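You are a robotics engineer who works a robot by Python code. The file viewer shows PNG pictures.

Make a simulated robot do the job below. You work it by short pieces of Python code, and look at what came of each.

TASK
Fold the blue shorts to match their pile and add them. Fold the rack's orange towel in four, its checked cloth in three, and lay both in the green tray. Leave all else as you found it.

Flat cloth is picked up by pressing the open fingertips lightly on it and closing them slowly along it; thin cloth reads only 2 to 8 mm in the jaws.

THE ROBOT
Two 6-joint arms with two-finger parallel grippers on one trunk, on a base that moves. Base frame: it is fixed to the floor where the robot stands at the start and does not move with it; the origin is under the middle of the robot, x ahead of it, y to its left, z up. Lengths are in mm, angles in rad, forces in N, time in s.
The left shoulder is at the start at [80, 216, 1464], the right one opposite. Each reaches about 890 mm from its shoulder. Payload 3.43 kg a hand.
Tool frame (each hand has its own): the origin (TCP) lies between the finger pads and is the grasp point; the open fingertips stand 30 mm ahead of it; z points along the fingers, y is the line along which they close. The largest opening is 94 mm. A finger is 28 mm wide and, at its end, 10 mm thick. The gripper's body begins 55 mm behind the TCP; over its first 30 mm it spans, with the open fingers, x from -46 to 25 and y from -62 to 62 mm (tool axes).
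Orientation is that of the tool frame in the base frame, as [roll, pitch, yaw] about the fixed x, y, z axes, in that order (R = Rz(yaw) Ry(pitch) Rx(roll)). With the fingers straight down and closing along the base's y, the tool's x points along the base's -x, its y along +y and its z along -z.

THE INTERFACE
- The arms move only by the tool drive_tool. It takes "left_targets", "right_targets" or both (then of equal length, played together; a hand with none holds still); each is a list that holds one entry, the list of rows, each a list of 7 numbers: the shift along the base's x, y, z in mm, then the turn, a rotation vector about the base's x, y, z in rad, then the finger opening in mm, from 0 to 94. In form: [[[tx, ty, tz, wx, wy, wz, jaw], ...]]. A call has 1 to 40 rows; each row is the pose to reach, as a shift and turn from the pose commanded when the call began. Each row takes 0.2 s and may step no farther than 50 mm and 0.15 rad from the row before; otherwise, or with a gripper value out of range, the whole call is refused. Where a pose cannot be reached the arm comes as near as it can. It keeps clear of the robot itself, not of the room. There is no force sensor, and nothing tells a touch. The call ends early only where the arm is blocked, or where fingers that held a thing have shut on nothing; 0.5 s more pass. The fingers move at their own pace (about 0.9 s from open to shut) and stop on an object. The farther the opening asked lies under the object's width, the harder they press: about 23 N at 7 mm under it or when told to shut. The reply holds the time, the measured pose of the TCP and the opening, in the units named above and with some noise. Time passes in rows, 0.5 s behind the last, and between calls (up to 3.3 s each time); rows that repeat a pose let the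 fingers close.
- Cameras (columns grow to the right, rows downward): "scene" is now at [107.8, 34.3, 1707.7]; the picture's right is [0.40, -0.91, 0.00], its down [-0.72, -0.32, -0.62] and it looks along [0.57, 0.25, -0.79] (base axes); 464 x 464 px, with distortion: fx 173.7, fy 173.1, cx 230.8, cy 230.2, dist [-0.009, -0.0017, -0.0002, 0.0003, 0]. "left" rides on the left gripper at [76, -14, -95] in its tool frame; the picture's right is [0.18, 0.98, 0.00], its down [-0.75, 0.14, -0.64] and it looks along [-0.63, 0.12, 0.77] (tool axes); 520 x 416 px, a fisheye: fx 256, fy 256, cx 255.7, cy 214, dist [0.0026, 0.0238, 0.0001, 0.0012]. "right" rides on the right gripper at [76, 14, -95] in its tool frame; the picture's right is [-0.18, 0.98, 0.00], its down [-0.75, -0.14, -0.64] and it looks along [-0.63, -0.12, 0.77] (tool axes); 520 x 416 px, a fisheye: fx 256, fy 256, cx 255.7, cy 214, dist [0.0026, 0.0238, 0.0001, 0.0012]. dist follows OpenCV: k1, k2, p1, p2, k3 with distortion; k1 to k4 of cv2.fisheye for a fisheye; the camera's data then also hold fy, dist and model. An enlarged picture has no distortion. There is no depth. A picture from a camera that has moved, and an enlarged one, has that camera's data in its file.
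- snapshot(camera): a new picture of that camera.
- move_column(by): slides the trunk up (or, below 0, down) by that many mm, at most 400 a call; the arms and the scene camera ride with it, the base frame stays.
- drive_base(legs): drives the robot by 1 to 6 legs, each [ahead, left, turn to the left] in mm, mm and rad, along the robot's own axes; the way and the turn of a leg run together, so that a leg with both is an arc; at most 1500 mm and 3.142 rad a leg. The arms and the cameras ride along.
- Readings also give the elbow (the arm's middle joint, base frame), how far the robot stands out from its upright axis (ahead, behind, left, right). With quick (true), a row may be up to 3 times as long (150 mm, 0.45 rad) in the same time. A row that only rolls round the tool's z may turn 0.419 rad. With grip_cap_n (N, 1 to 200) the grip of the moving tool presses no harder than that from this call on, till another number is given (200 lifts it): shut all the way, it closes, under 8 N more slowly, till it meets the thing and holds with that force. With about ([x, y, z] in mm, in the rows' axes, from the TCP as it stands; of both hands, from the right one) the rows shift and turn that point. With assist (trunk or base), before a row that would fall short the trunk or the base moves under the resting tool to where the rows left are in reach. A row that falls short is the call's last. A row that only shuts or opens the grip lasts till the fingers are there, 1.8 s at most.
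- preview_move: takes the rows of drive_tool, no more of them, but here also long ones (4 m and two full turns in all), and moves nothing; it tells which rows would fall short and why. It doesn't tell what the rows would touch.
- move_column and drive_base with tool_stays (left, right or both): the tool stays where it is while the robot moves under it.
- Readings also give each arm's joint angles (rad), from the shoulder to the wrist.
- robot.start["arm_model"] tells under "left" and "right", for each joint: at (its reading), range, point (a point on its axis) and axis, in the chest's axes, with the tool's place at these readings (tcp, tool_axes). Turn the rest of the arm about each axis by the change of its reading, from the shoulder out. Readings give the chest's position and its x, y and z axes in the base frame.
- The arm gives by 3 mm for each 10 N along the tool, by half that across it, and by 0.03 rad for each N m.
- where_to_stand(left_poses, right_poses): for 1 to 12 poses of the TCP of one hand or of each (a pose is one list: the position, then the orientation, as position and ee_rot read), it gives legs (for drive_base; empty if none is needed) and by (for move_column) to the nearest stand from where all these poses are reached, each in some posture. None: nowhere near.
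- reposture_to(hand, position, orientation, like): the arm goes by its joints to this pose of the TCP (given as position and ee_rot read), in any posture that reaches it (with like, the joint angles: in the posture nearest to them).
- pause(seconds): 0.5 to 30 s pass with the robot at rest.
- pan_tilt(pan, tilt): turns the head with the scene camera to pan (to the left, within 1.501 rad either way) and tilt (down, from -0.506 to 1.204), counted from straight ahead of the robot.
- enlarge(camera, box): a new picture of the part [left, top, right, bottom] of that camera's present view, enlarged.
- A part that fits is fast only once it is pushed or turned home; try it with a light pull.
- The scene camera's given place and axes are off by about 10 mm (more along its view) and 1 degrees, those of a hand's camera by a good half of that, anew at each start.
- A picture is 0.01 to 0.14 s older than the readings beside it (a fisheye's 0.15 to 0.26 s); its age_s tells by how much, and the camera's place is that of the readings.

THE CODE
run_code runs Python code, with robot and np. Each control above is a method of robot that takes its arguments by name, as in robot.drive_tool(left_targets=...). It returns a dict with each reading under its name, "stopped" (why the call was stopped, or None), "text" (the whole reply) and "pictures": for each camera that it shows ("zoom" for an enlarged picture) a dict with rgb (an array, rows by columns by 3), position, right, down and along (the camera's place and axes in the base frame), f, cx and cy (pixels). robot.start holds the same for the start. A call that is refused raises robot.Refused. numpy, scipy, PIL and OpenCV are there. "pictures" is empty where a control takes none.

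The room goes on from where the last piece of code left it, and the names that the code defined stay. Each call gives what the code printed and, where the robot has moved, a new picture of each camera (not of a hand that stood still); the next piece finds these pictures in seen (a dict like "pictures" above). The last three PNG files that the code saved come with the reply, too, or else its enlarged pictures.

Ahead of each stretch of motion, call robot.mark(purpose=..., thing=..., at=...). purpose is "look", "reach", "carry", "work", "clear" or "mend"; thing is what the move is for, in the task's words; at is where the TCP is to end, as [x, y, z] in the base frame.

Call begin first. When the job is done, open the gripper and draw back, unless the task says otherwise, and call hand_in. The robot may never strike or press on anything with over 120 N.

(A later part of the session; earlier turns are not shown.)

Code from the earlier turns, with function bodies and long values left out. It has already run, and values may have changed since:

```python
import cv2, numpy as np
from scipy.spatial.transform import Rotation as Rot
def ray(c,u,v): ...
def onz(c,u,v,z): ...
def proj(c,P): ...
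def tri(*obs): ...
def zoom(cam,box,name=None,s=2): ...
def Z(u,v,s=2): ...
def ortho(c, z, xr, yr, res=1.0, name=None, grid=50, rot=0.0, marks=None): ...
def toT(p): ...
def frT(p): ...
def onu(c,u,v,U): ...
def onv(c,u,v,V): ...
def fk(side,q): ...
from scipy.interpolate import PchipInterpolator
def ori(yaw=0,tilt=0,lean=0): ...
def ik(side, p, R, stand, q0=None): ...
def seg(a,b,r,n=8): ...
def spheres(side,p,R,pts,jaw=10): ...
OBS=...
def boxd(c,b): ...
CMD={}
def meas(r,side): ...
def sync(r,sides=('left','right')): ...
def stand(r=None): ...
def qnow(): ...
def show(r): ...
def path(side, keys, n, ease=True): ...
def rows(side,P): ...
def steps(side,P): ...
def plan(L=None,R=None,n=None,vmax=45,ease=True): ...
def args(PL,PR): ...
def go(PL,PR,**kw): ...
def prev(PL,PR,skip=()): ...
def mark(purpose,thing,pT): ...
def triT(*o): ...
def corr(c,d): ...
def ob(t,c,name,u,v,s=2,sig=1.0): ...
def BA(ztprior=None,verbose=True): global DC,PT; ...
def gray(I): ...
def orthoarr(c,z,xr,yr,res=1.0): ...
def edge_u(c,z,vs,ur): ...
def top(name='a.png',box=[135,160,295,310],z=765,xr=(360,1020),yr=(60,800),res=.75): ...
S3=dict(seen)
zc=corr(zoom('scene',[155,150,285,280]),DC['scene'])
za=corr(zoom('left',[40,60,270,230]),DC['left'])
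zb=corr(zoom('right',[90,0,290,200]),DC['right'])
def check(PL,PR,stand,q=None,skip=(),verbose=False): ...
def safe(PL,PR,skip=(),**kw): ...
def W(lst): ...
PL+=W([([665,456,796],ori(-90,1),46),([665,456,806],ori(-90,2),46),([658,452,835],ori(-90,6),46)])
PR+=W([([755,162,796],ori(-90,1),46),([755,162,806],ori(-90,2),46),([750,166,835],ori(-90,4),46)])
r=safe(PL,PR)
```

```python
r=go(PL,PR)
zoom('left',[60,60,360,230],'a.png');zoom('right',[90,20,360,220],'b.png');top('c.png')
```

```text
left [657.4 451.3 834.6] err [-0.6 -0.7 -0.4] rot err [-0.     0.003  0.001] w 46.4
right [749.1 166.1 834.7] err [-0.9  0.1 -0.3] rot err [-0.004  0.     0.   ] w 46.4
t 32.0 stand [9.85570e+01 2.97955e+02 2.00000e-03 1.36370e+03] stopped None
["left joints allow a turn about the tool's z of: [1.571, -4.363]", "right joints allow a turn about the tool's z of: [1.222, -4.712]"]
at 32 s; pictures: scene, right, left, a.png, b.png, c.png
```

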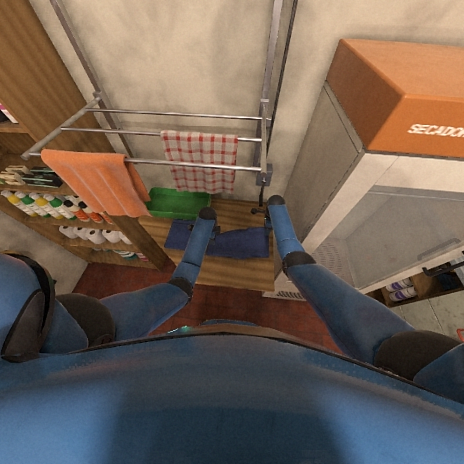

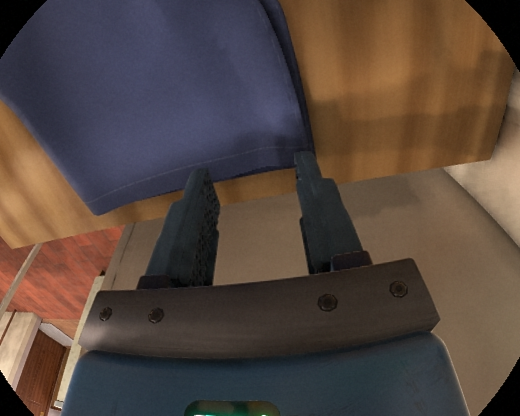

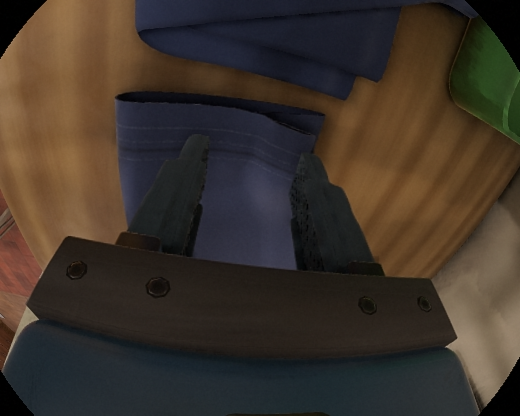

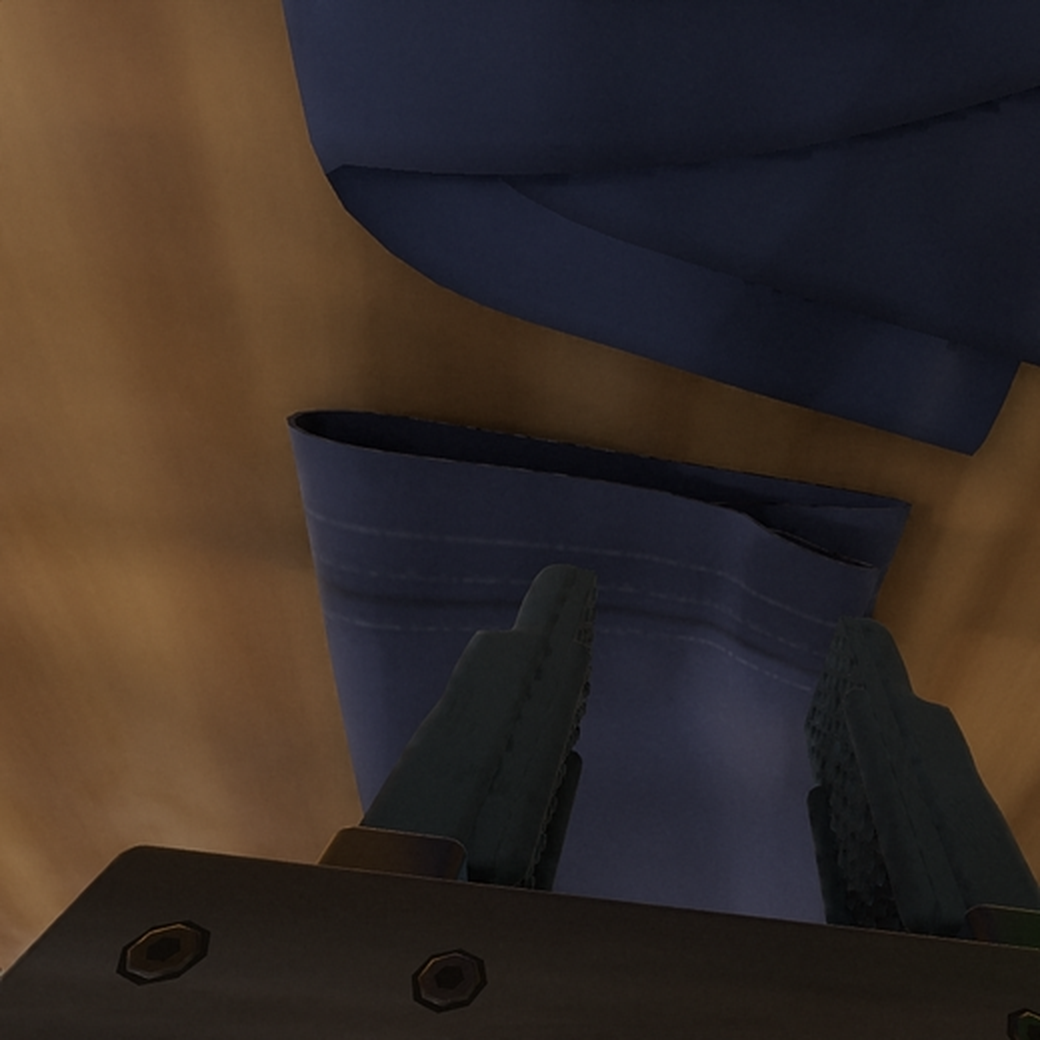

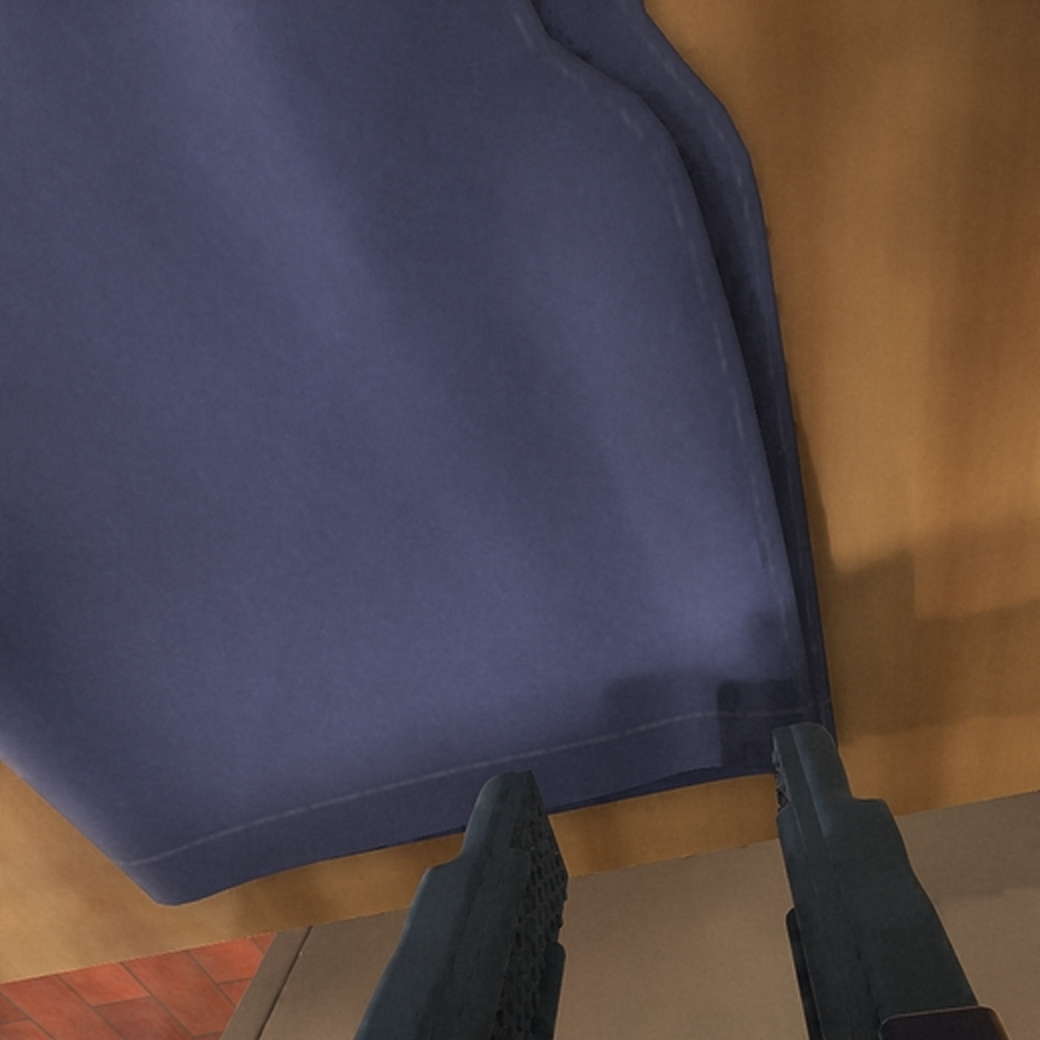

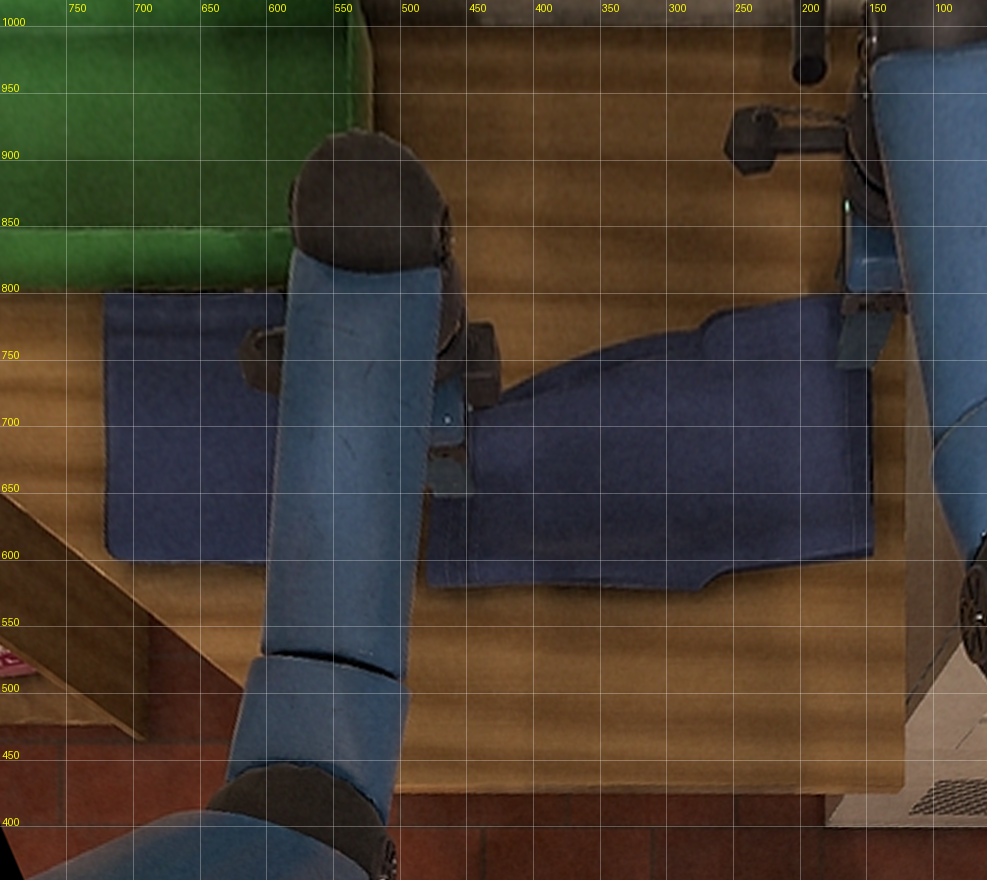

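```python
def form(C,psi,beta,aL,aR,d=134,j=0,g=15):
    F=(Rot.from_euler('z',psi,degrees=True)*Rot.from_euler('x',beta,degrees=True)).as_matrix();out=[]
    for s,a in ((-1,aL),(1,aR)):
        R=F@ori(0,a);out.append((np.array(C,float)+F@[s*d/2,0,0]-g*R[:,2],R,j))
    return out
def fpath(keys,n,j=0,ease=True):
    # keys: t,u,v,z,psi,beta,aL,aR,d
    K=np.array(keys,float);s=np.arange(1,n+1)/n
    if ease: s=0.6*s+0.4*(0.5-0.5*np.cos(np.pi*s))
    X=PchipInterpolator(K[:,0]/K[-1,0],K[:,1:])(np.clip(s,0,1))
    F=[form(x[:3],*x[3:],j=j) for x in X];return [f[0] for f in F],[f[1] for f in F]
st=stand()
a=form([674,279,783],0,0,28,12);print(a[0][0],a[1][0])
check([a[0]],[a[1]],st,qnow(),verbose=True)
lift=[(0,674,279,783,0,0,28,12,134),(.35,665,279,900,-5,5,30,14,134),(.65,665,290,950,-45,40,25,8,134),(1,700,330,955,-90,75,18,-3,134)]
A,B=fpath(lift,22)
q={'left':ik('left',*a[0][:2],st)[0],'right':ik('right',*a[1][:2],st)[0]}
for i in range(0,22,3):
    for s,P in (('left',A),('right',B)):
        q[s]=ik(s,*P[i][:2],st,q[s])[0]
    print(i,q['left'].round(2),q['right'].round(2))
check(A,B,st,{'left':ik('left',*a[0][:2],st)[0],'right':ik('right',*a[1][:2],st)[0]})
for st2 in [(98,590,0,1364),(98,520,0,1364)]:
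    A2,B2=fpath([(0,700,620,955,-90,75,18,-3,134),(.3,750,620,950,-90,78,18,-3,134),(1,600,620,808,-90,66,18,-3,134)],7)
    check(A2,B2,st2,q,verbose=True)
```

```text
[599.95792656 279.         796.24421389] [737.88132464 279.         797.67221401]
  left 0 [-0.63  0.13  0.    1.46 -0.3  -1.19  0.68] elbow [ 246.  465. 1009.]
  right 0 [-0.36  0.65  0.    0.72 -0.08 -1.17  0.39] elbow [ 412.  171. 1098.]
  near: {('L', 'R'): (4, 'wrist-fore', 0)}
0 [-0.63  0.12  0.    1.5  -0.3  -1.23  0.67] [-0.36  0.62  0.    0.81 -0.08 -1.23  0.39]
3 [-0.64  0.1   0.    1.65 -0.31 -1.34  0.63] [-0.36  0.55  0.    1.06 -0.07 -1.39  0.39]
6 [-0.65  0.11  0.    1.78 -0.33 -1.48  0.54] [-0.35  0.53  0.    1.25 -0.04 -1.53  0.41]
9 [-0.65  0.13  0.    1.87 -0.38 -1.59  0.28] [-0.29  0.49  0.    1.41  0.07 -1.6   0.56]
12 [-0.63  0.05  0.    1.97 -0.52 -1.48 -0.3 ] [-0.2   0.28  0.    1.72  0.24 -1.42  0.97]
15 [-0.53 -0.07  0.    2.   -0.52 -1.09 -0.69] [-0.24  0.08  0.    1.86  0.16 -1.04  1.32]
18 [-0.33 -0.12  0.    1.94 -0.26 -0.66 -1.15] [-0.37 -0.01  0.    1.84 -0.23 -0.7   1.81]
21 [-0.15 -0.09  0.    1.81  0.41 -0.43 -1.91] [-0.5  -0.01  0.    1.73 -0.82 -0.6   2.44]
  near: {('L', 'R'): (-20, 'wrist-fore', 5), ('right', 'check'): (20, 'wrist', 4)}
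  left 0 [-0.15 -0.02  0.    1.71  0.48 -0.38 -1.98] elbow [ 207.  801. 1001.]
  right 0 [-0.46  0.05  0.    1.64 -0.86 -0.54  2.46] elbow [ 227.  399. 1004.]
  left 1 [-0.14  0.03  0.    1.63  0.56 -0.34 -2.07] elbow [ 227.  799. 1003.]
  right 1 [-0.44  0.1   0.    1.56 -0.91 -0.48  2.52] elbow [ 244.  406. 1007.]
  left 2 [-0.14  0.03  0.    1.6   0.59 -0.33 -2.11] elbow [ 226.  799. 1003.]
  right 2 [-0.44  0.1   0.    1.53 -0.94 -0.47  2.56] elbow [ 244.  405. 1007.]
  left 3 [-0.14 -0.01  0.    1.59  0.62 -0.3  -2.14] elbow [ 211.  801. 1001.]
  right 3 [-0.46  0.06  0.    1.52 -0.99 -0.48  2.63] elbow [ 230.  400. 1005.]
  left 4 [-0.16 -0.09  0.    1.59  0.65 -0.27 -2.15] elbow [ 182.  805. 1000.]
  right 4 [-0.5  -0.01  0.    1.52 -1.05 -0.5   2.72] elbow [ 206.  390. 1001.]
  left 5 [-0.18 -0.19  0.    1.6   0.66 -0.23 -2.15] elbow [ 147.  811. 1001.]
  right 5 [-0.57 -0.1   0.    1.53 -1.1  -0.54  2.82] elbow [ 179.  375. 1000.]
  left 6 [-0.22 -0.28  0.    1.6   0.64 -0.2  -2.12] elbow [ 116.  819. 1005.]
  right 6 [-0.65 -0.17  0.    1.53 -1.14 -0.59  2.92] elbow [ 158.  359. 1001.]
  near: {('left', 'towel'): (23, 'wrist', 1), ('L', 'R'): (27, 'body-cam', 6), ('left', 'table'): (19, 'body', 6), ('right', 'table'): (21, 'body', 6)}
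  left 0 [ 0.06 -0.03  0.    1.72  0.83 -0.51 -2.35] elbow [ 204.  737. 1001.]
  right 0 [-0.62  0.15  0.    1.52 -1.03 -0.65  2.66] elbow [ 252.  357. 1011.]
  left 1 [ 0.05  0.03  0.    1.64  0.9  -0.47 -2.43] elbow [ 224.  738. 1003.]
  right 1 [-0.59  0.2   0.    1.43 -1.09 -0.6   2.72] elbow [ 268.  364. 1016.]
  left 2 [ 0.05  0.02  0.    1.61  0.94 -0.46 -2.47] elbow [ 224.  738. 1003.]
  right 2 [-0.59  0.2   0.    1.4  -1.12 -0.59  2.75] elbow [ 268.  364. 1016.]
  left 3 [ 0.06 -0.02  0.    1.6   0.98 -0.45 -2.52] elbow [ 208.  737. 1001.]
  right 3 [-0.61  0.16  0.    1.39 -1.15 -0.6   2.81] elbow [ 256.  359. 1013.]
  left 4 [ 0.06 -0.1   0.    1.6   1.04 -0.44 -2.58] elbow [ 178.  736. 1000.]
  right 4 [-0.66  0.1   0.    1.39 -1.18 -0.63  2.88] elbow [ 235.  349. 1007.]
  left 5 [ 0.07 -0.2   0.    1.61  1.09 -0.43 -2.65] elbow [ 143.  733. 1002.]
  right 5 [-0.74  0.02  0.    1.4  -1.19 -0.69  2.96] elbow [ 211.  335. 1003.]
  left 6 [ 0.08 -0.29  0.    1.61  1.15 -0.43 -2.72] elbow [ 111.  730. 1006.]
  right 6 [-0.82 -0.04  0.    1.41 -1.16 -0.75  3.  ] elbow [ 192.  320. 1001.]
  near: {('left', 'towel'): (23, 'wrist', 1), ('L', 'R'): (27, 'body-cam', 6), ('left', 'table'): (19, 'body', 6), ('right', 'table'): (21, 'body', 6)}
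at 32 s; pictures: none, as the robot has not moved
```

```python
st=stand();aL,aR=40,11
a=form([675,279,783],0,0,aL,aR);print(a[0][0],a[1][0])
check([a[0]],[a[1]],st,qnow(),verbose=True)
lift=[(0,675,279,783,0,0,aL,aR,134),(.3,675,275,870,-6,3,aL,aR,134),(.6,680,260,940,-42,30,aL,aR,134),(1,715,250,955,-90,75,aL-4,aR-6,134)]
A,B=fpath(lift,22)
q0={'left':ik('left',*a[0][:2],st)[0],'right':ik('right',*a[1][:2],st)[0]};q=dict(q0)
for i in range(0,22,3):
    for s,P in (('left',A),('right',B)):
        q[s]=ik(s,*P[i][:2],st,q[s])[0]
    print(i,q['left'].round(2),q['right'].round(2))
check(A,B,st,q0)
for st2 in [(98,670,0,1364)]:
    A2,B2=fpath([(0,715,622,955,-90,75,36,5,134),(.3,755,622,950,-90,78,36,5,134),(1,600,622,808,-90,66,36,5,134)],7)
    check(A2,B2,st2,q,verbose=True)
```

```text
[598.35818585 279.         794.49066665] [739.13786507 279.         797.72440775]
  left 0 [-0.68  0.05  0.    1.47 -0.5  -1.01  0.84] elbow [ 222.  478. 1004.]
  right 0 [-0.36  0.67  0.    0.68 -0.07 -1.17  0.38] elbow [ 418.  173. 1104.]
  near: {('L', 'R'): (29, 'body-cam', 0)}
0 [-0.68  0.05  0.    1.5  -0.49 -1.03  0.82] [-0.36  0.66  0.    0.74 -0.07 -1.22  0.38]
3 [-0.68  0.04  0.    1.62 -0.46 -1.12  0.73] [-0.35  0.61  0.    0.92 -0.06 -1.36  0.39]
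6 [-0.67  0.03  0.    1.75 -0.41 -1.22  0.58] [-0.33  0.58  0.    1.1  -0.04 -1.49  0.43]
9 [-0.63  0.03  0.    1.89 -0.36 -1.28  0.18] [-0.25  0.5   0.    1.36  0.07 -1.58  0.64]
12 [-0.54 -0.02  0.    1.97 -0.28 -1.14 -0.41] [-0.17  0.31  0.    1.68  0.15 -1.44  1.01]
15 [-0.42 -0.05  0.    1.94 -0.08 -0.87 -0.96] [-0.18  0.13  0.    1.84  0.06 -1.12  1.34]
18 [-0.29 -0.03  0.    1.82  0.35 -0.63 -1.63] [-0.26  0.    0.    1.85 -0.25 -0.77  1.77]
21 [-0.18  0.04  0.    1.64  0.96 -0.56 -2.4 ] [-0.35 -0.03  0.    1.75 -0.82 -0.6   2.39]
  near: {('L', 'R'): (13, 'wrist-fore', 6), ('right', 'check'): (23, 'wrist', 5), ('right', 'dryer'): (34, 'wrist', 14)}
  left 0 [-0.17  0.1   0.    1.55  1.05 -0.54 -2.51] elbow [ 249.  873. 1007.]
  right 0 [-0.33  0.03  0.    1.67 -0.87 -0.55  2.45] elbow [ 222.  470. 1003.]
  left 1 [-0.17  0.14  0.    1.47  1.13 -0.52 -2.61] elbow [ 265.  871. 1011.]
  right 1 [-0.32  0.07  0.    1.6  -0.93 -0.51  2.51] elbow [ 236.  474. 1005.]
  left 2 [-0.17  0.14  0.    1.45  1.17 -0.51 -2.65] elbow [ 264.  871. 1010.]
  right 2 [-0.32  0.06  0.    1.58 -0.96 -0.5   2.54] elbow [ 234.  473. 1005.]
  left 3 [-0.18  0.09  0.    1.45  1.2  -0.49 -2.68] elbow [ 246.  873. 1007.]
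  right 3 [-0.34  0.02  0.    1.57 -1.01 -0.5   2.61] elbow [ 218.  469. 1002.]
  left 4 [-0.19  0.01  0.    1.46  1.25 -0.47 -2.72] elbow [ 216.  878. 1002.]
  right 4 [-0.37 -0.07  0.    1.58 -1.06 -0.51  2.69] elbow [ 190.  459. 1000.]
  left 5 [-0.22 -0.09  0.    1.47  1.29 -0.44 -2.75] elbow [ 181.  885. 1000.]
  right 5 [-0.43 -0.16  0.    1.59 -1.11 -0.55  2.78] elbow [ 159.  446. 1000.]
  left 6 [-0.25 -0.18  0.    1.48  1.35 -0.4  -2.79] elbow [ 151.  893. 1001.]
  right 6 [-0.49 -0.24  0.    1.59 -1.15 -0.59  2.87] elbow [ 134.  431. 1003.]
  near: {('left', 'towel'): (21, 'wrist', 0), ('L', 'R'): (35, 'body-cam', 0), ('left', 'table'): (13, 'body', 6), ('right', 'table'): (21, 'body', 6)}
at 32 s; pictures: none, as the robot has not moved
```

```python
mark('reach','blue shorts',[599,279,794])
L=[(.4,[612,385,852],ori(-55,26),54),(.8,[596,281,835],ori(0,40),54),(1,[599,279,794],ori(0,40),54)]
R=[(.4,[742,215,848],ori(-45,10),54),(.8,[739,277,832],ori(0,11),54),(1,[739,279,794],ori(0,11),54)]
PL,PR=plan(L,R,vmax=35)
r=safe(PL,PR)
if r: zoom('left',[130,60,380,260],'a.png');zoom('right',[130,60,380,260],'b.png');top('c.png')
```

```text
near: {('left', 'check'): (34, 'wrist', 0), ('right', 'dryer'): (29, 'fore', 0), ('right', 'crank'): (15, 'body', 6), ('L', 'R'): (19, 'wrist-fore', 14), ('right', 'check'): (31, 'wrist', 14)}
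rows 21 every row is in reach
left [598.4 278.8 795.9] err [-0.6 -0.2  1.9] rot err [-0.001 -0.002  0.002] w 53.2
right [737.9 278.9 796.7] err [-1.1 -0.1  2.7] rot err [ 0.002 -0.002  0.002] w 54.4
t 36.5 stand [9.68570e+01 2.98135e+02 2.00000e-03 1.36390e+03] stopped None
["left joints allow a turn about the tool's z of: [3.84, -2.094]", "right joints allow a turn about the tool's z of: [2.618, -3.316]"]
at 37 s; pictures: scene, right, left, a.png, b.png, c.png
```

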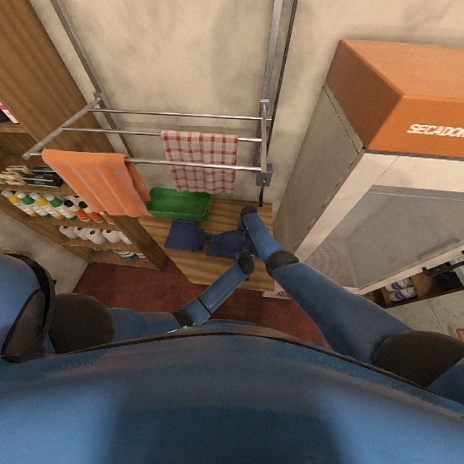

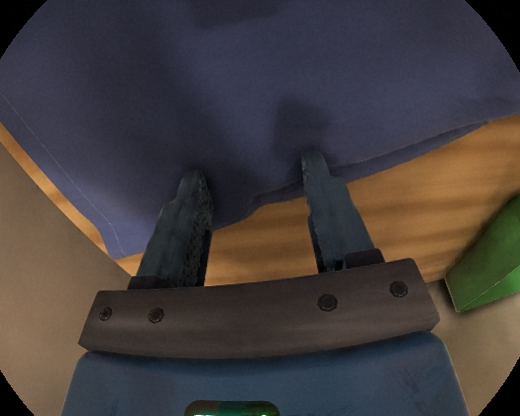

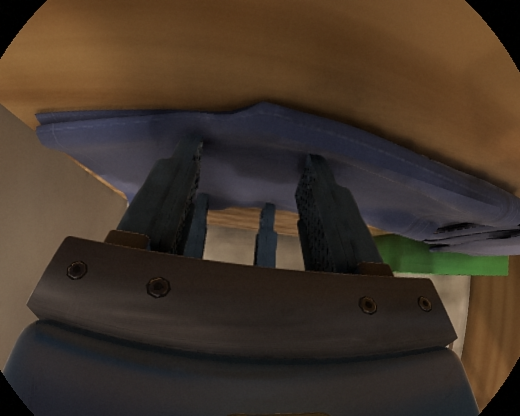

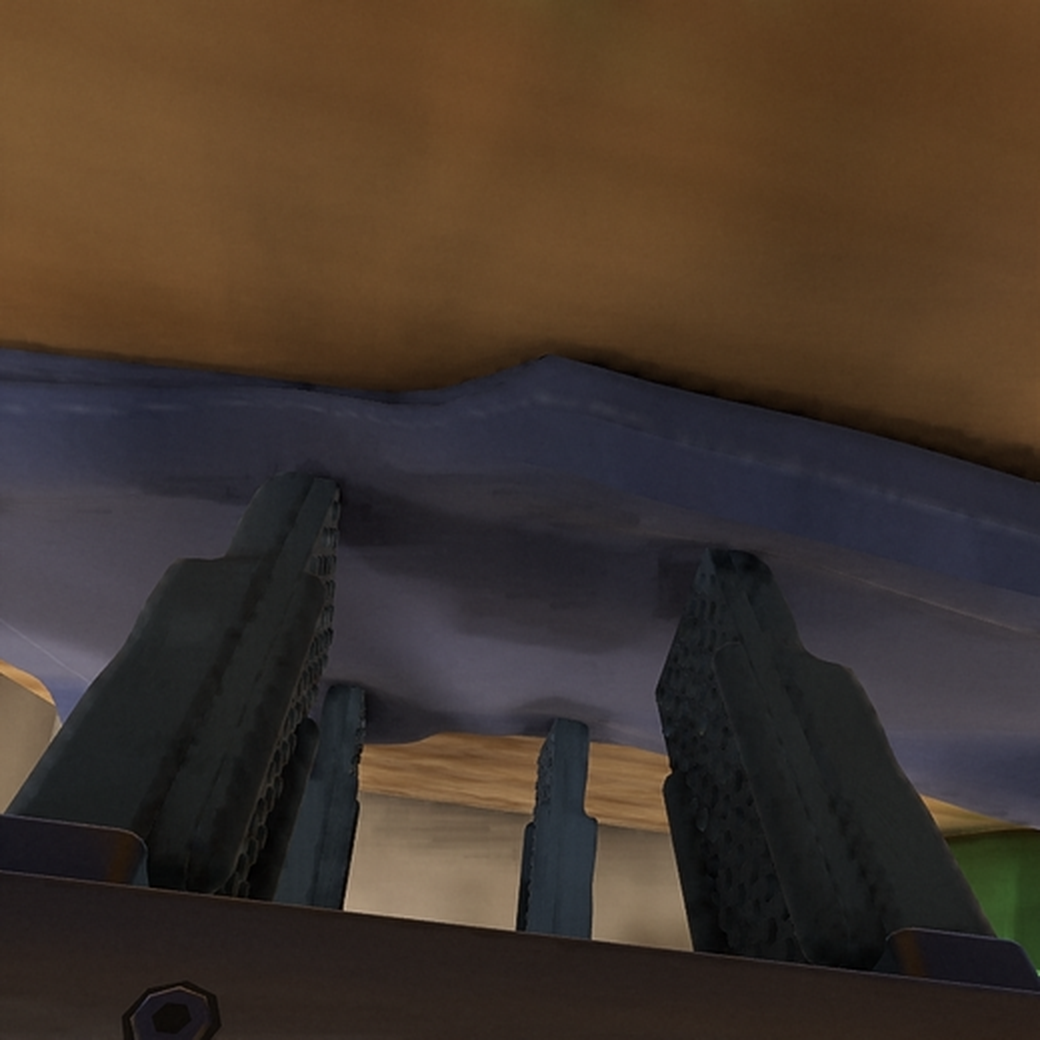

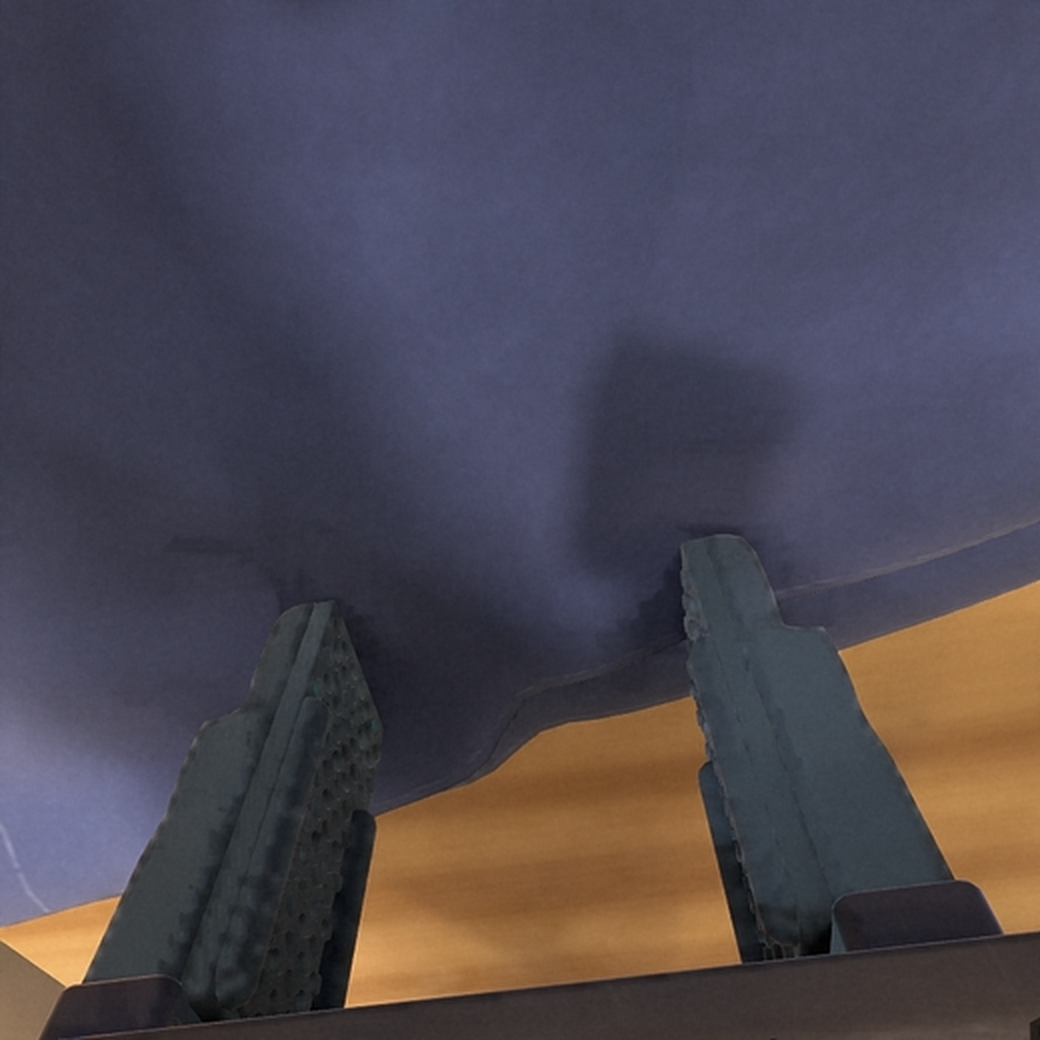

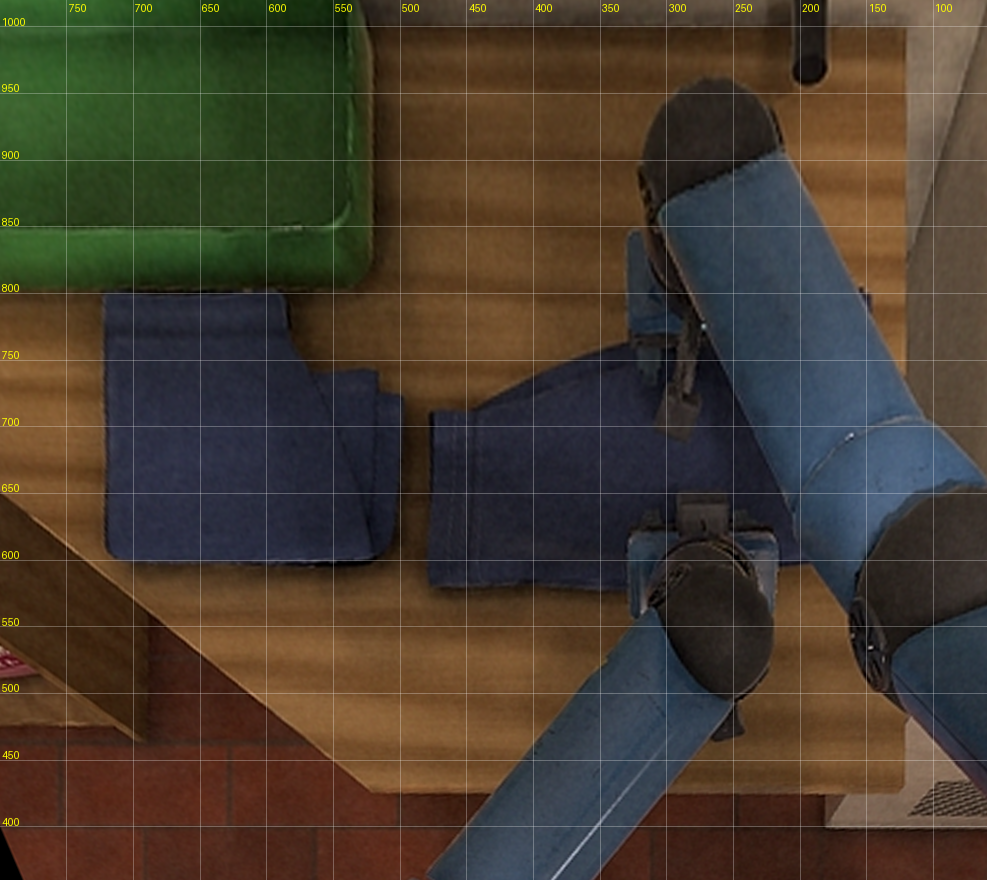

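```python
mark('work','blue shorts',[599,279,850])
PL=W([([599,279,793.5],ori(0,40),j) for j in (42,30,18,0)]);PR=W([([739,279,793.5],ori(0,11),j) for j in (42,30,18,0)])
r=go(PL,PR)
d0=140-15*np.sin(np.radians(40))+15*np.sin(np.radians(11));print(d0)
if min(r['left_width'],r['right_width'])>7:
    PL,PR=plan([(1,[599,278,850],ori(0,40),0)],[(1,[739,278,850],ori(0,11),0)],n=4)
    r=go(PL,PR)
zoom('left',[60,20,460,300],'a.png');zoom('right',[60,20,460,300],'b.png');zoom('scene',[190,190,290,290],'c.png')
```

```text
left [599.2 277.9 796.8] err [ 0.2 -1.1  3.3] rot err [-0.001 -0.007 -0.003] w 7.6
right [738.3 279.  796.7] err [-0.7 -0.   3.2] rot err [0.002 0.004 0.001] w 7.0
t 38.9 stand [9.68820e+01 2.98038e+02 2.00000e-03 1.36370e+03] stopped None
["left joints allow a turn about the tool's z of: [3.84, -2.094]", "right joints allow a turn about the tool's z of: [2.618, -3.316]"]
133.22032078535008
at 39 s; pictures: scene, right, left, a.png, b.png, c.png
```

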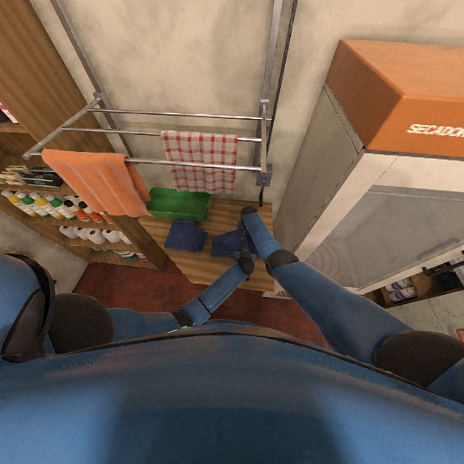

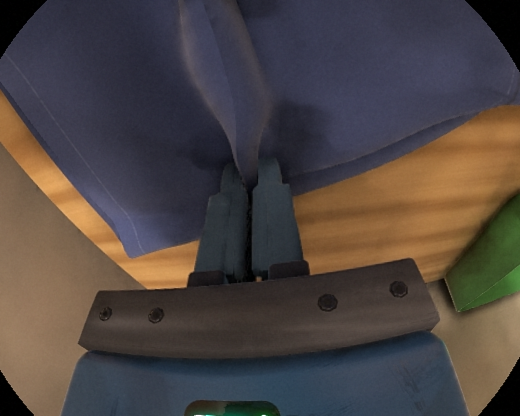

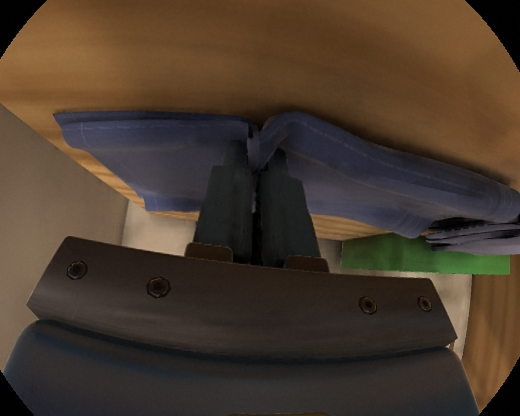

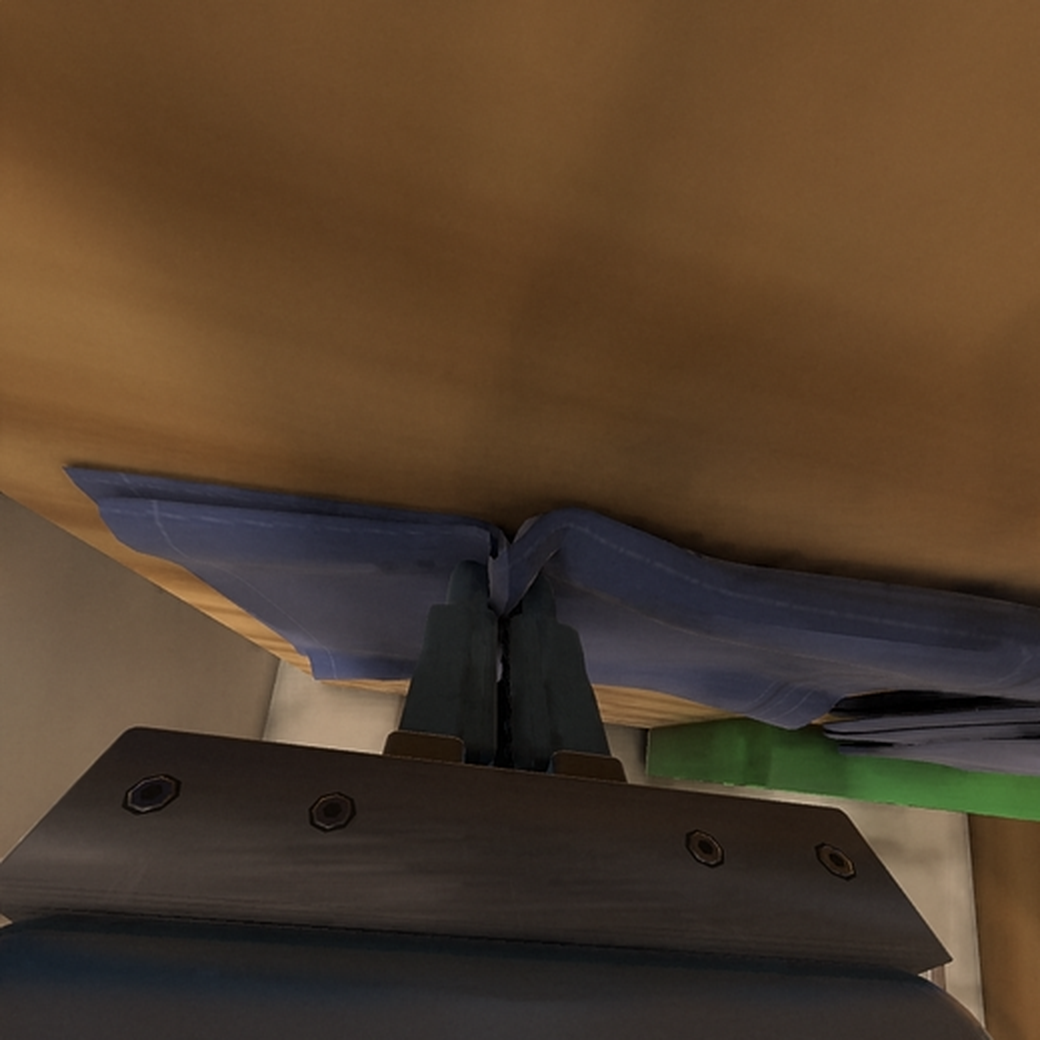

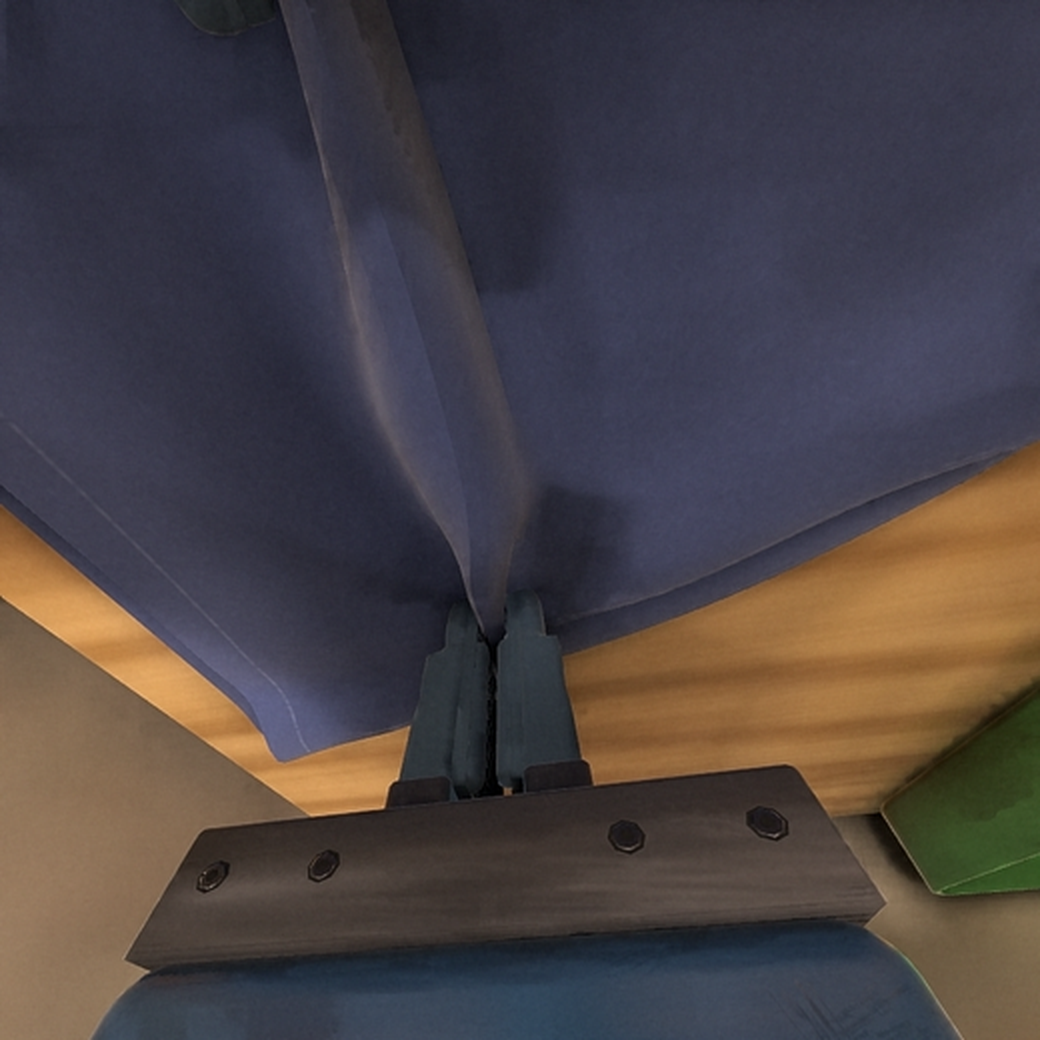

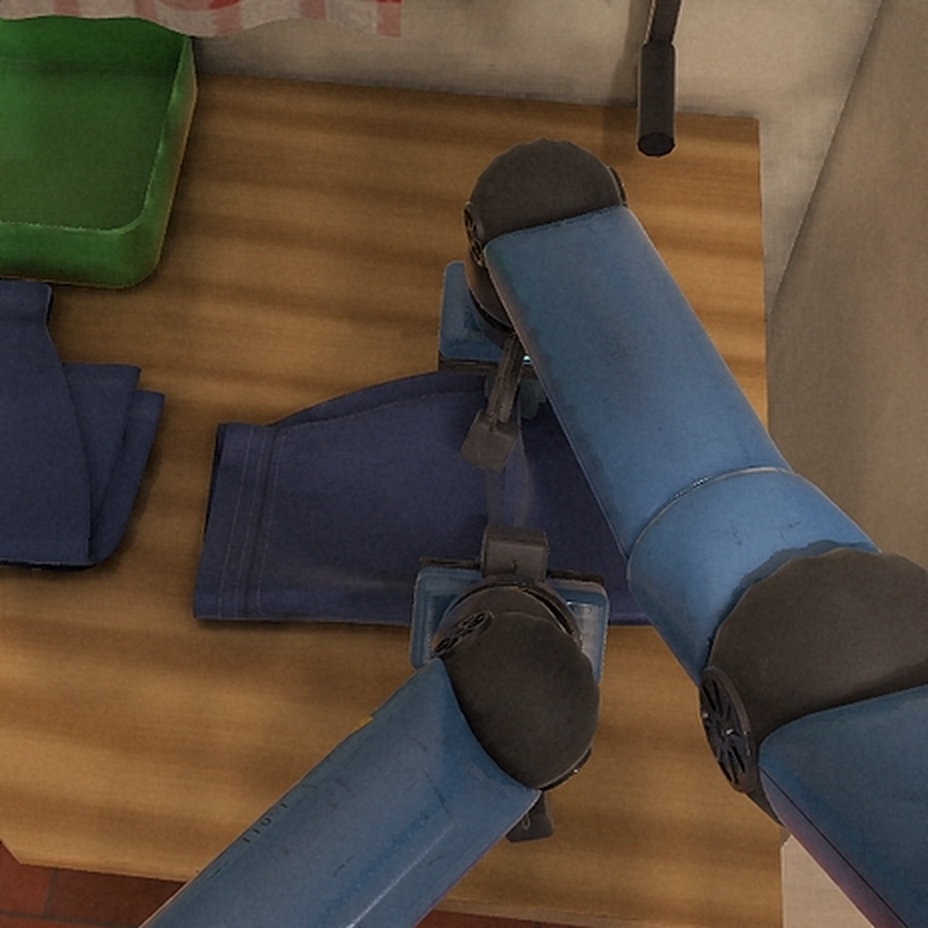

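```python
PL,PR=fpath([(0,675.2,279,780.5,0,0,40,11,133.2),(1,675,275,875,-6,3,40,11,133.2)],6)
r=safe(PL,PR)
zoom('left',[60,20,460,300],'a.png');zoom('right',[60,20,460,300],'b.png')
```

```text
near: {('L', 'R'): (11, 'wrist-fore', 5), ('right', 'check'): (25, 'wrist', 4)}
rows 6 every row is in reach
left [599.2 282.1 886.1] err [ 0.1 -0.3 -0.4] rot err [-0.004  0.002  0.   ] w 7.2
right [738.  267.6 888.8] err [-0.3 -0.  -0.9] rot err [0.002 0.005 0.004] w 7.0
t 41.1 stand [9.8460e+01 2.9793e+02 2.0000e-03 1.3637e+03] stopped None
["left joints allow a turn about the tool's z of: [3.491, -2.443]", "right joints allow a turn about the tool's z of: [2.443, -3.316]"]
at 41 s; pictures: scene, right, left, a.png, b.png
```

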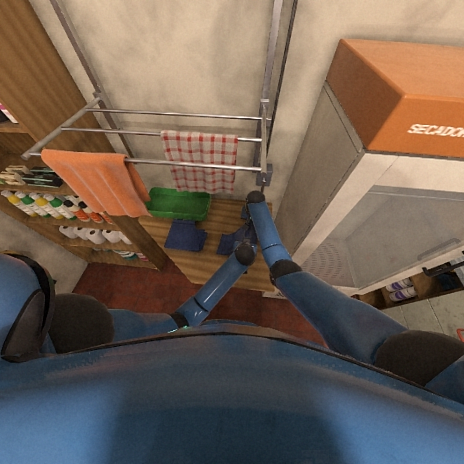

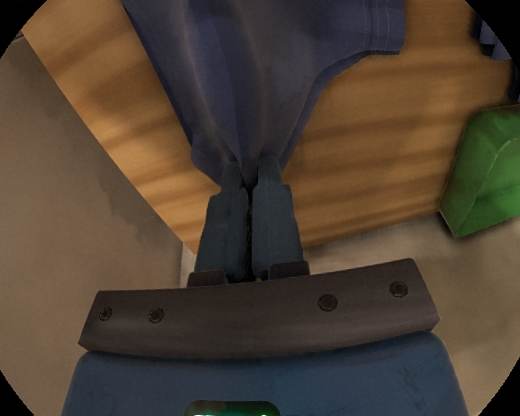

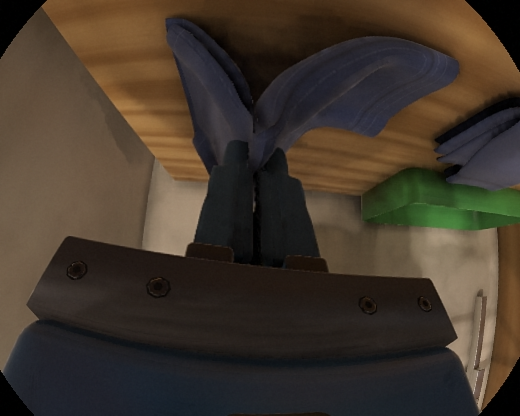

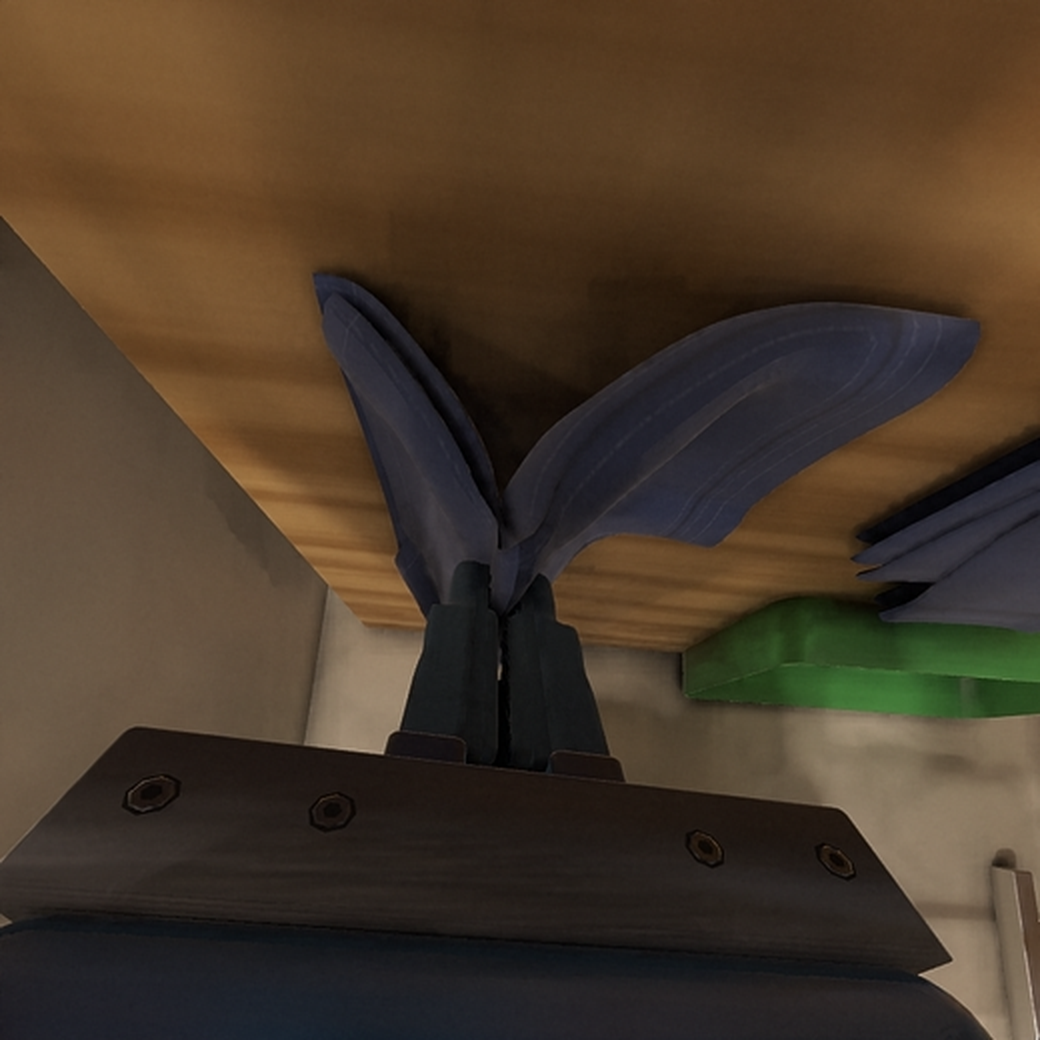

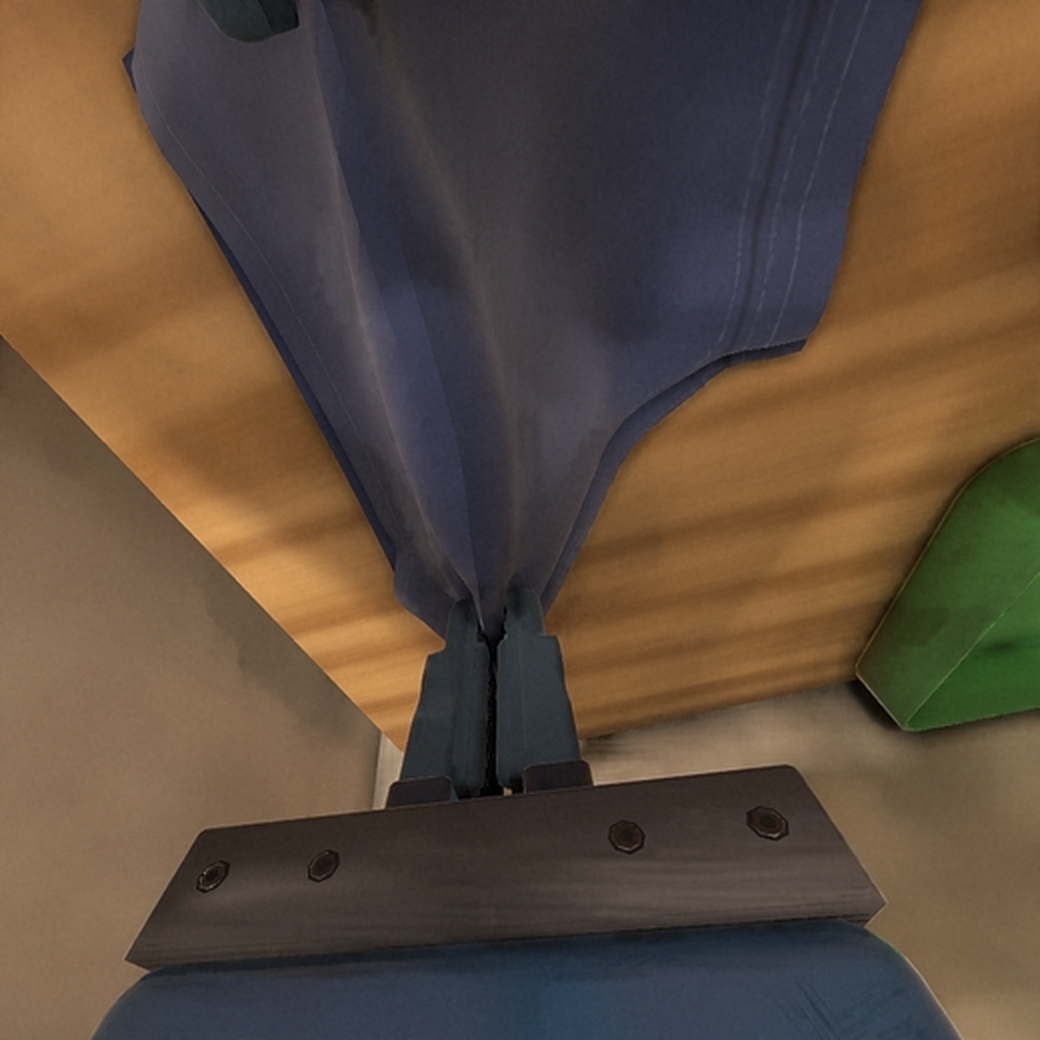

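```python
mark('carry','blue shorts',[700,320,965])
lift=[(0,675,275,875,-6,3,40,11,133.2),(.4,678,262,948,-36,26,40,11,133.2),(1,700,250,965,-90,75,37,6,133.2)]
PL,PR=fpath(lift,19);print(steps('left',PL),steps('right',PR))
r=safe(PL,PR)
if r: zoom('left',[60,20,460,300],'a.png');zoom('right',[60,20,460,300],'b.png');zoom('scene',[160,170,290,300],'c.png')
```

```text
(np.float64(11.305046053109983), 0.12652026427556823) (np.float64(12.696188773840518), 0.1250052472840463)
  near: {('L', 'R'): (15, 'wrist-fore', 0), ('right', 'dryer'): (32, 'wrist', 11)}
rows 19 every row is in reach
left [688.4 325.1 966.9] err [ 0.  -0.6 -1.2] rot err [-0.003  0.     0.003] w 6.4
right [685.4 185.1 968.2] err [-0.2  0.2 -0.7] rot err [-0.001 -0.     0.   ] w 6.2
t 45.5 stand [9.83880e+01 2.97808e+02 2.00000e-03 1.36370e+03] stopped None
["left joints allow a turn about the tool's z of: [0.524, -5.236]", "right joints allow a turn about the tool's z of: [0.524, -5.411]"]
at 47 s; pictures: scene, right, left, a.png, b.png, c.png
```

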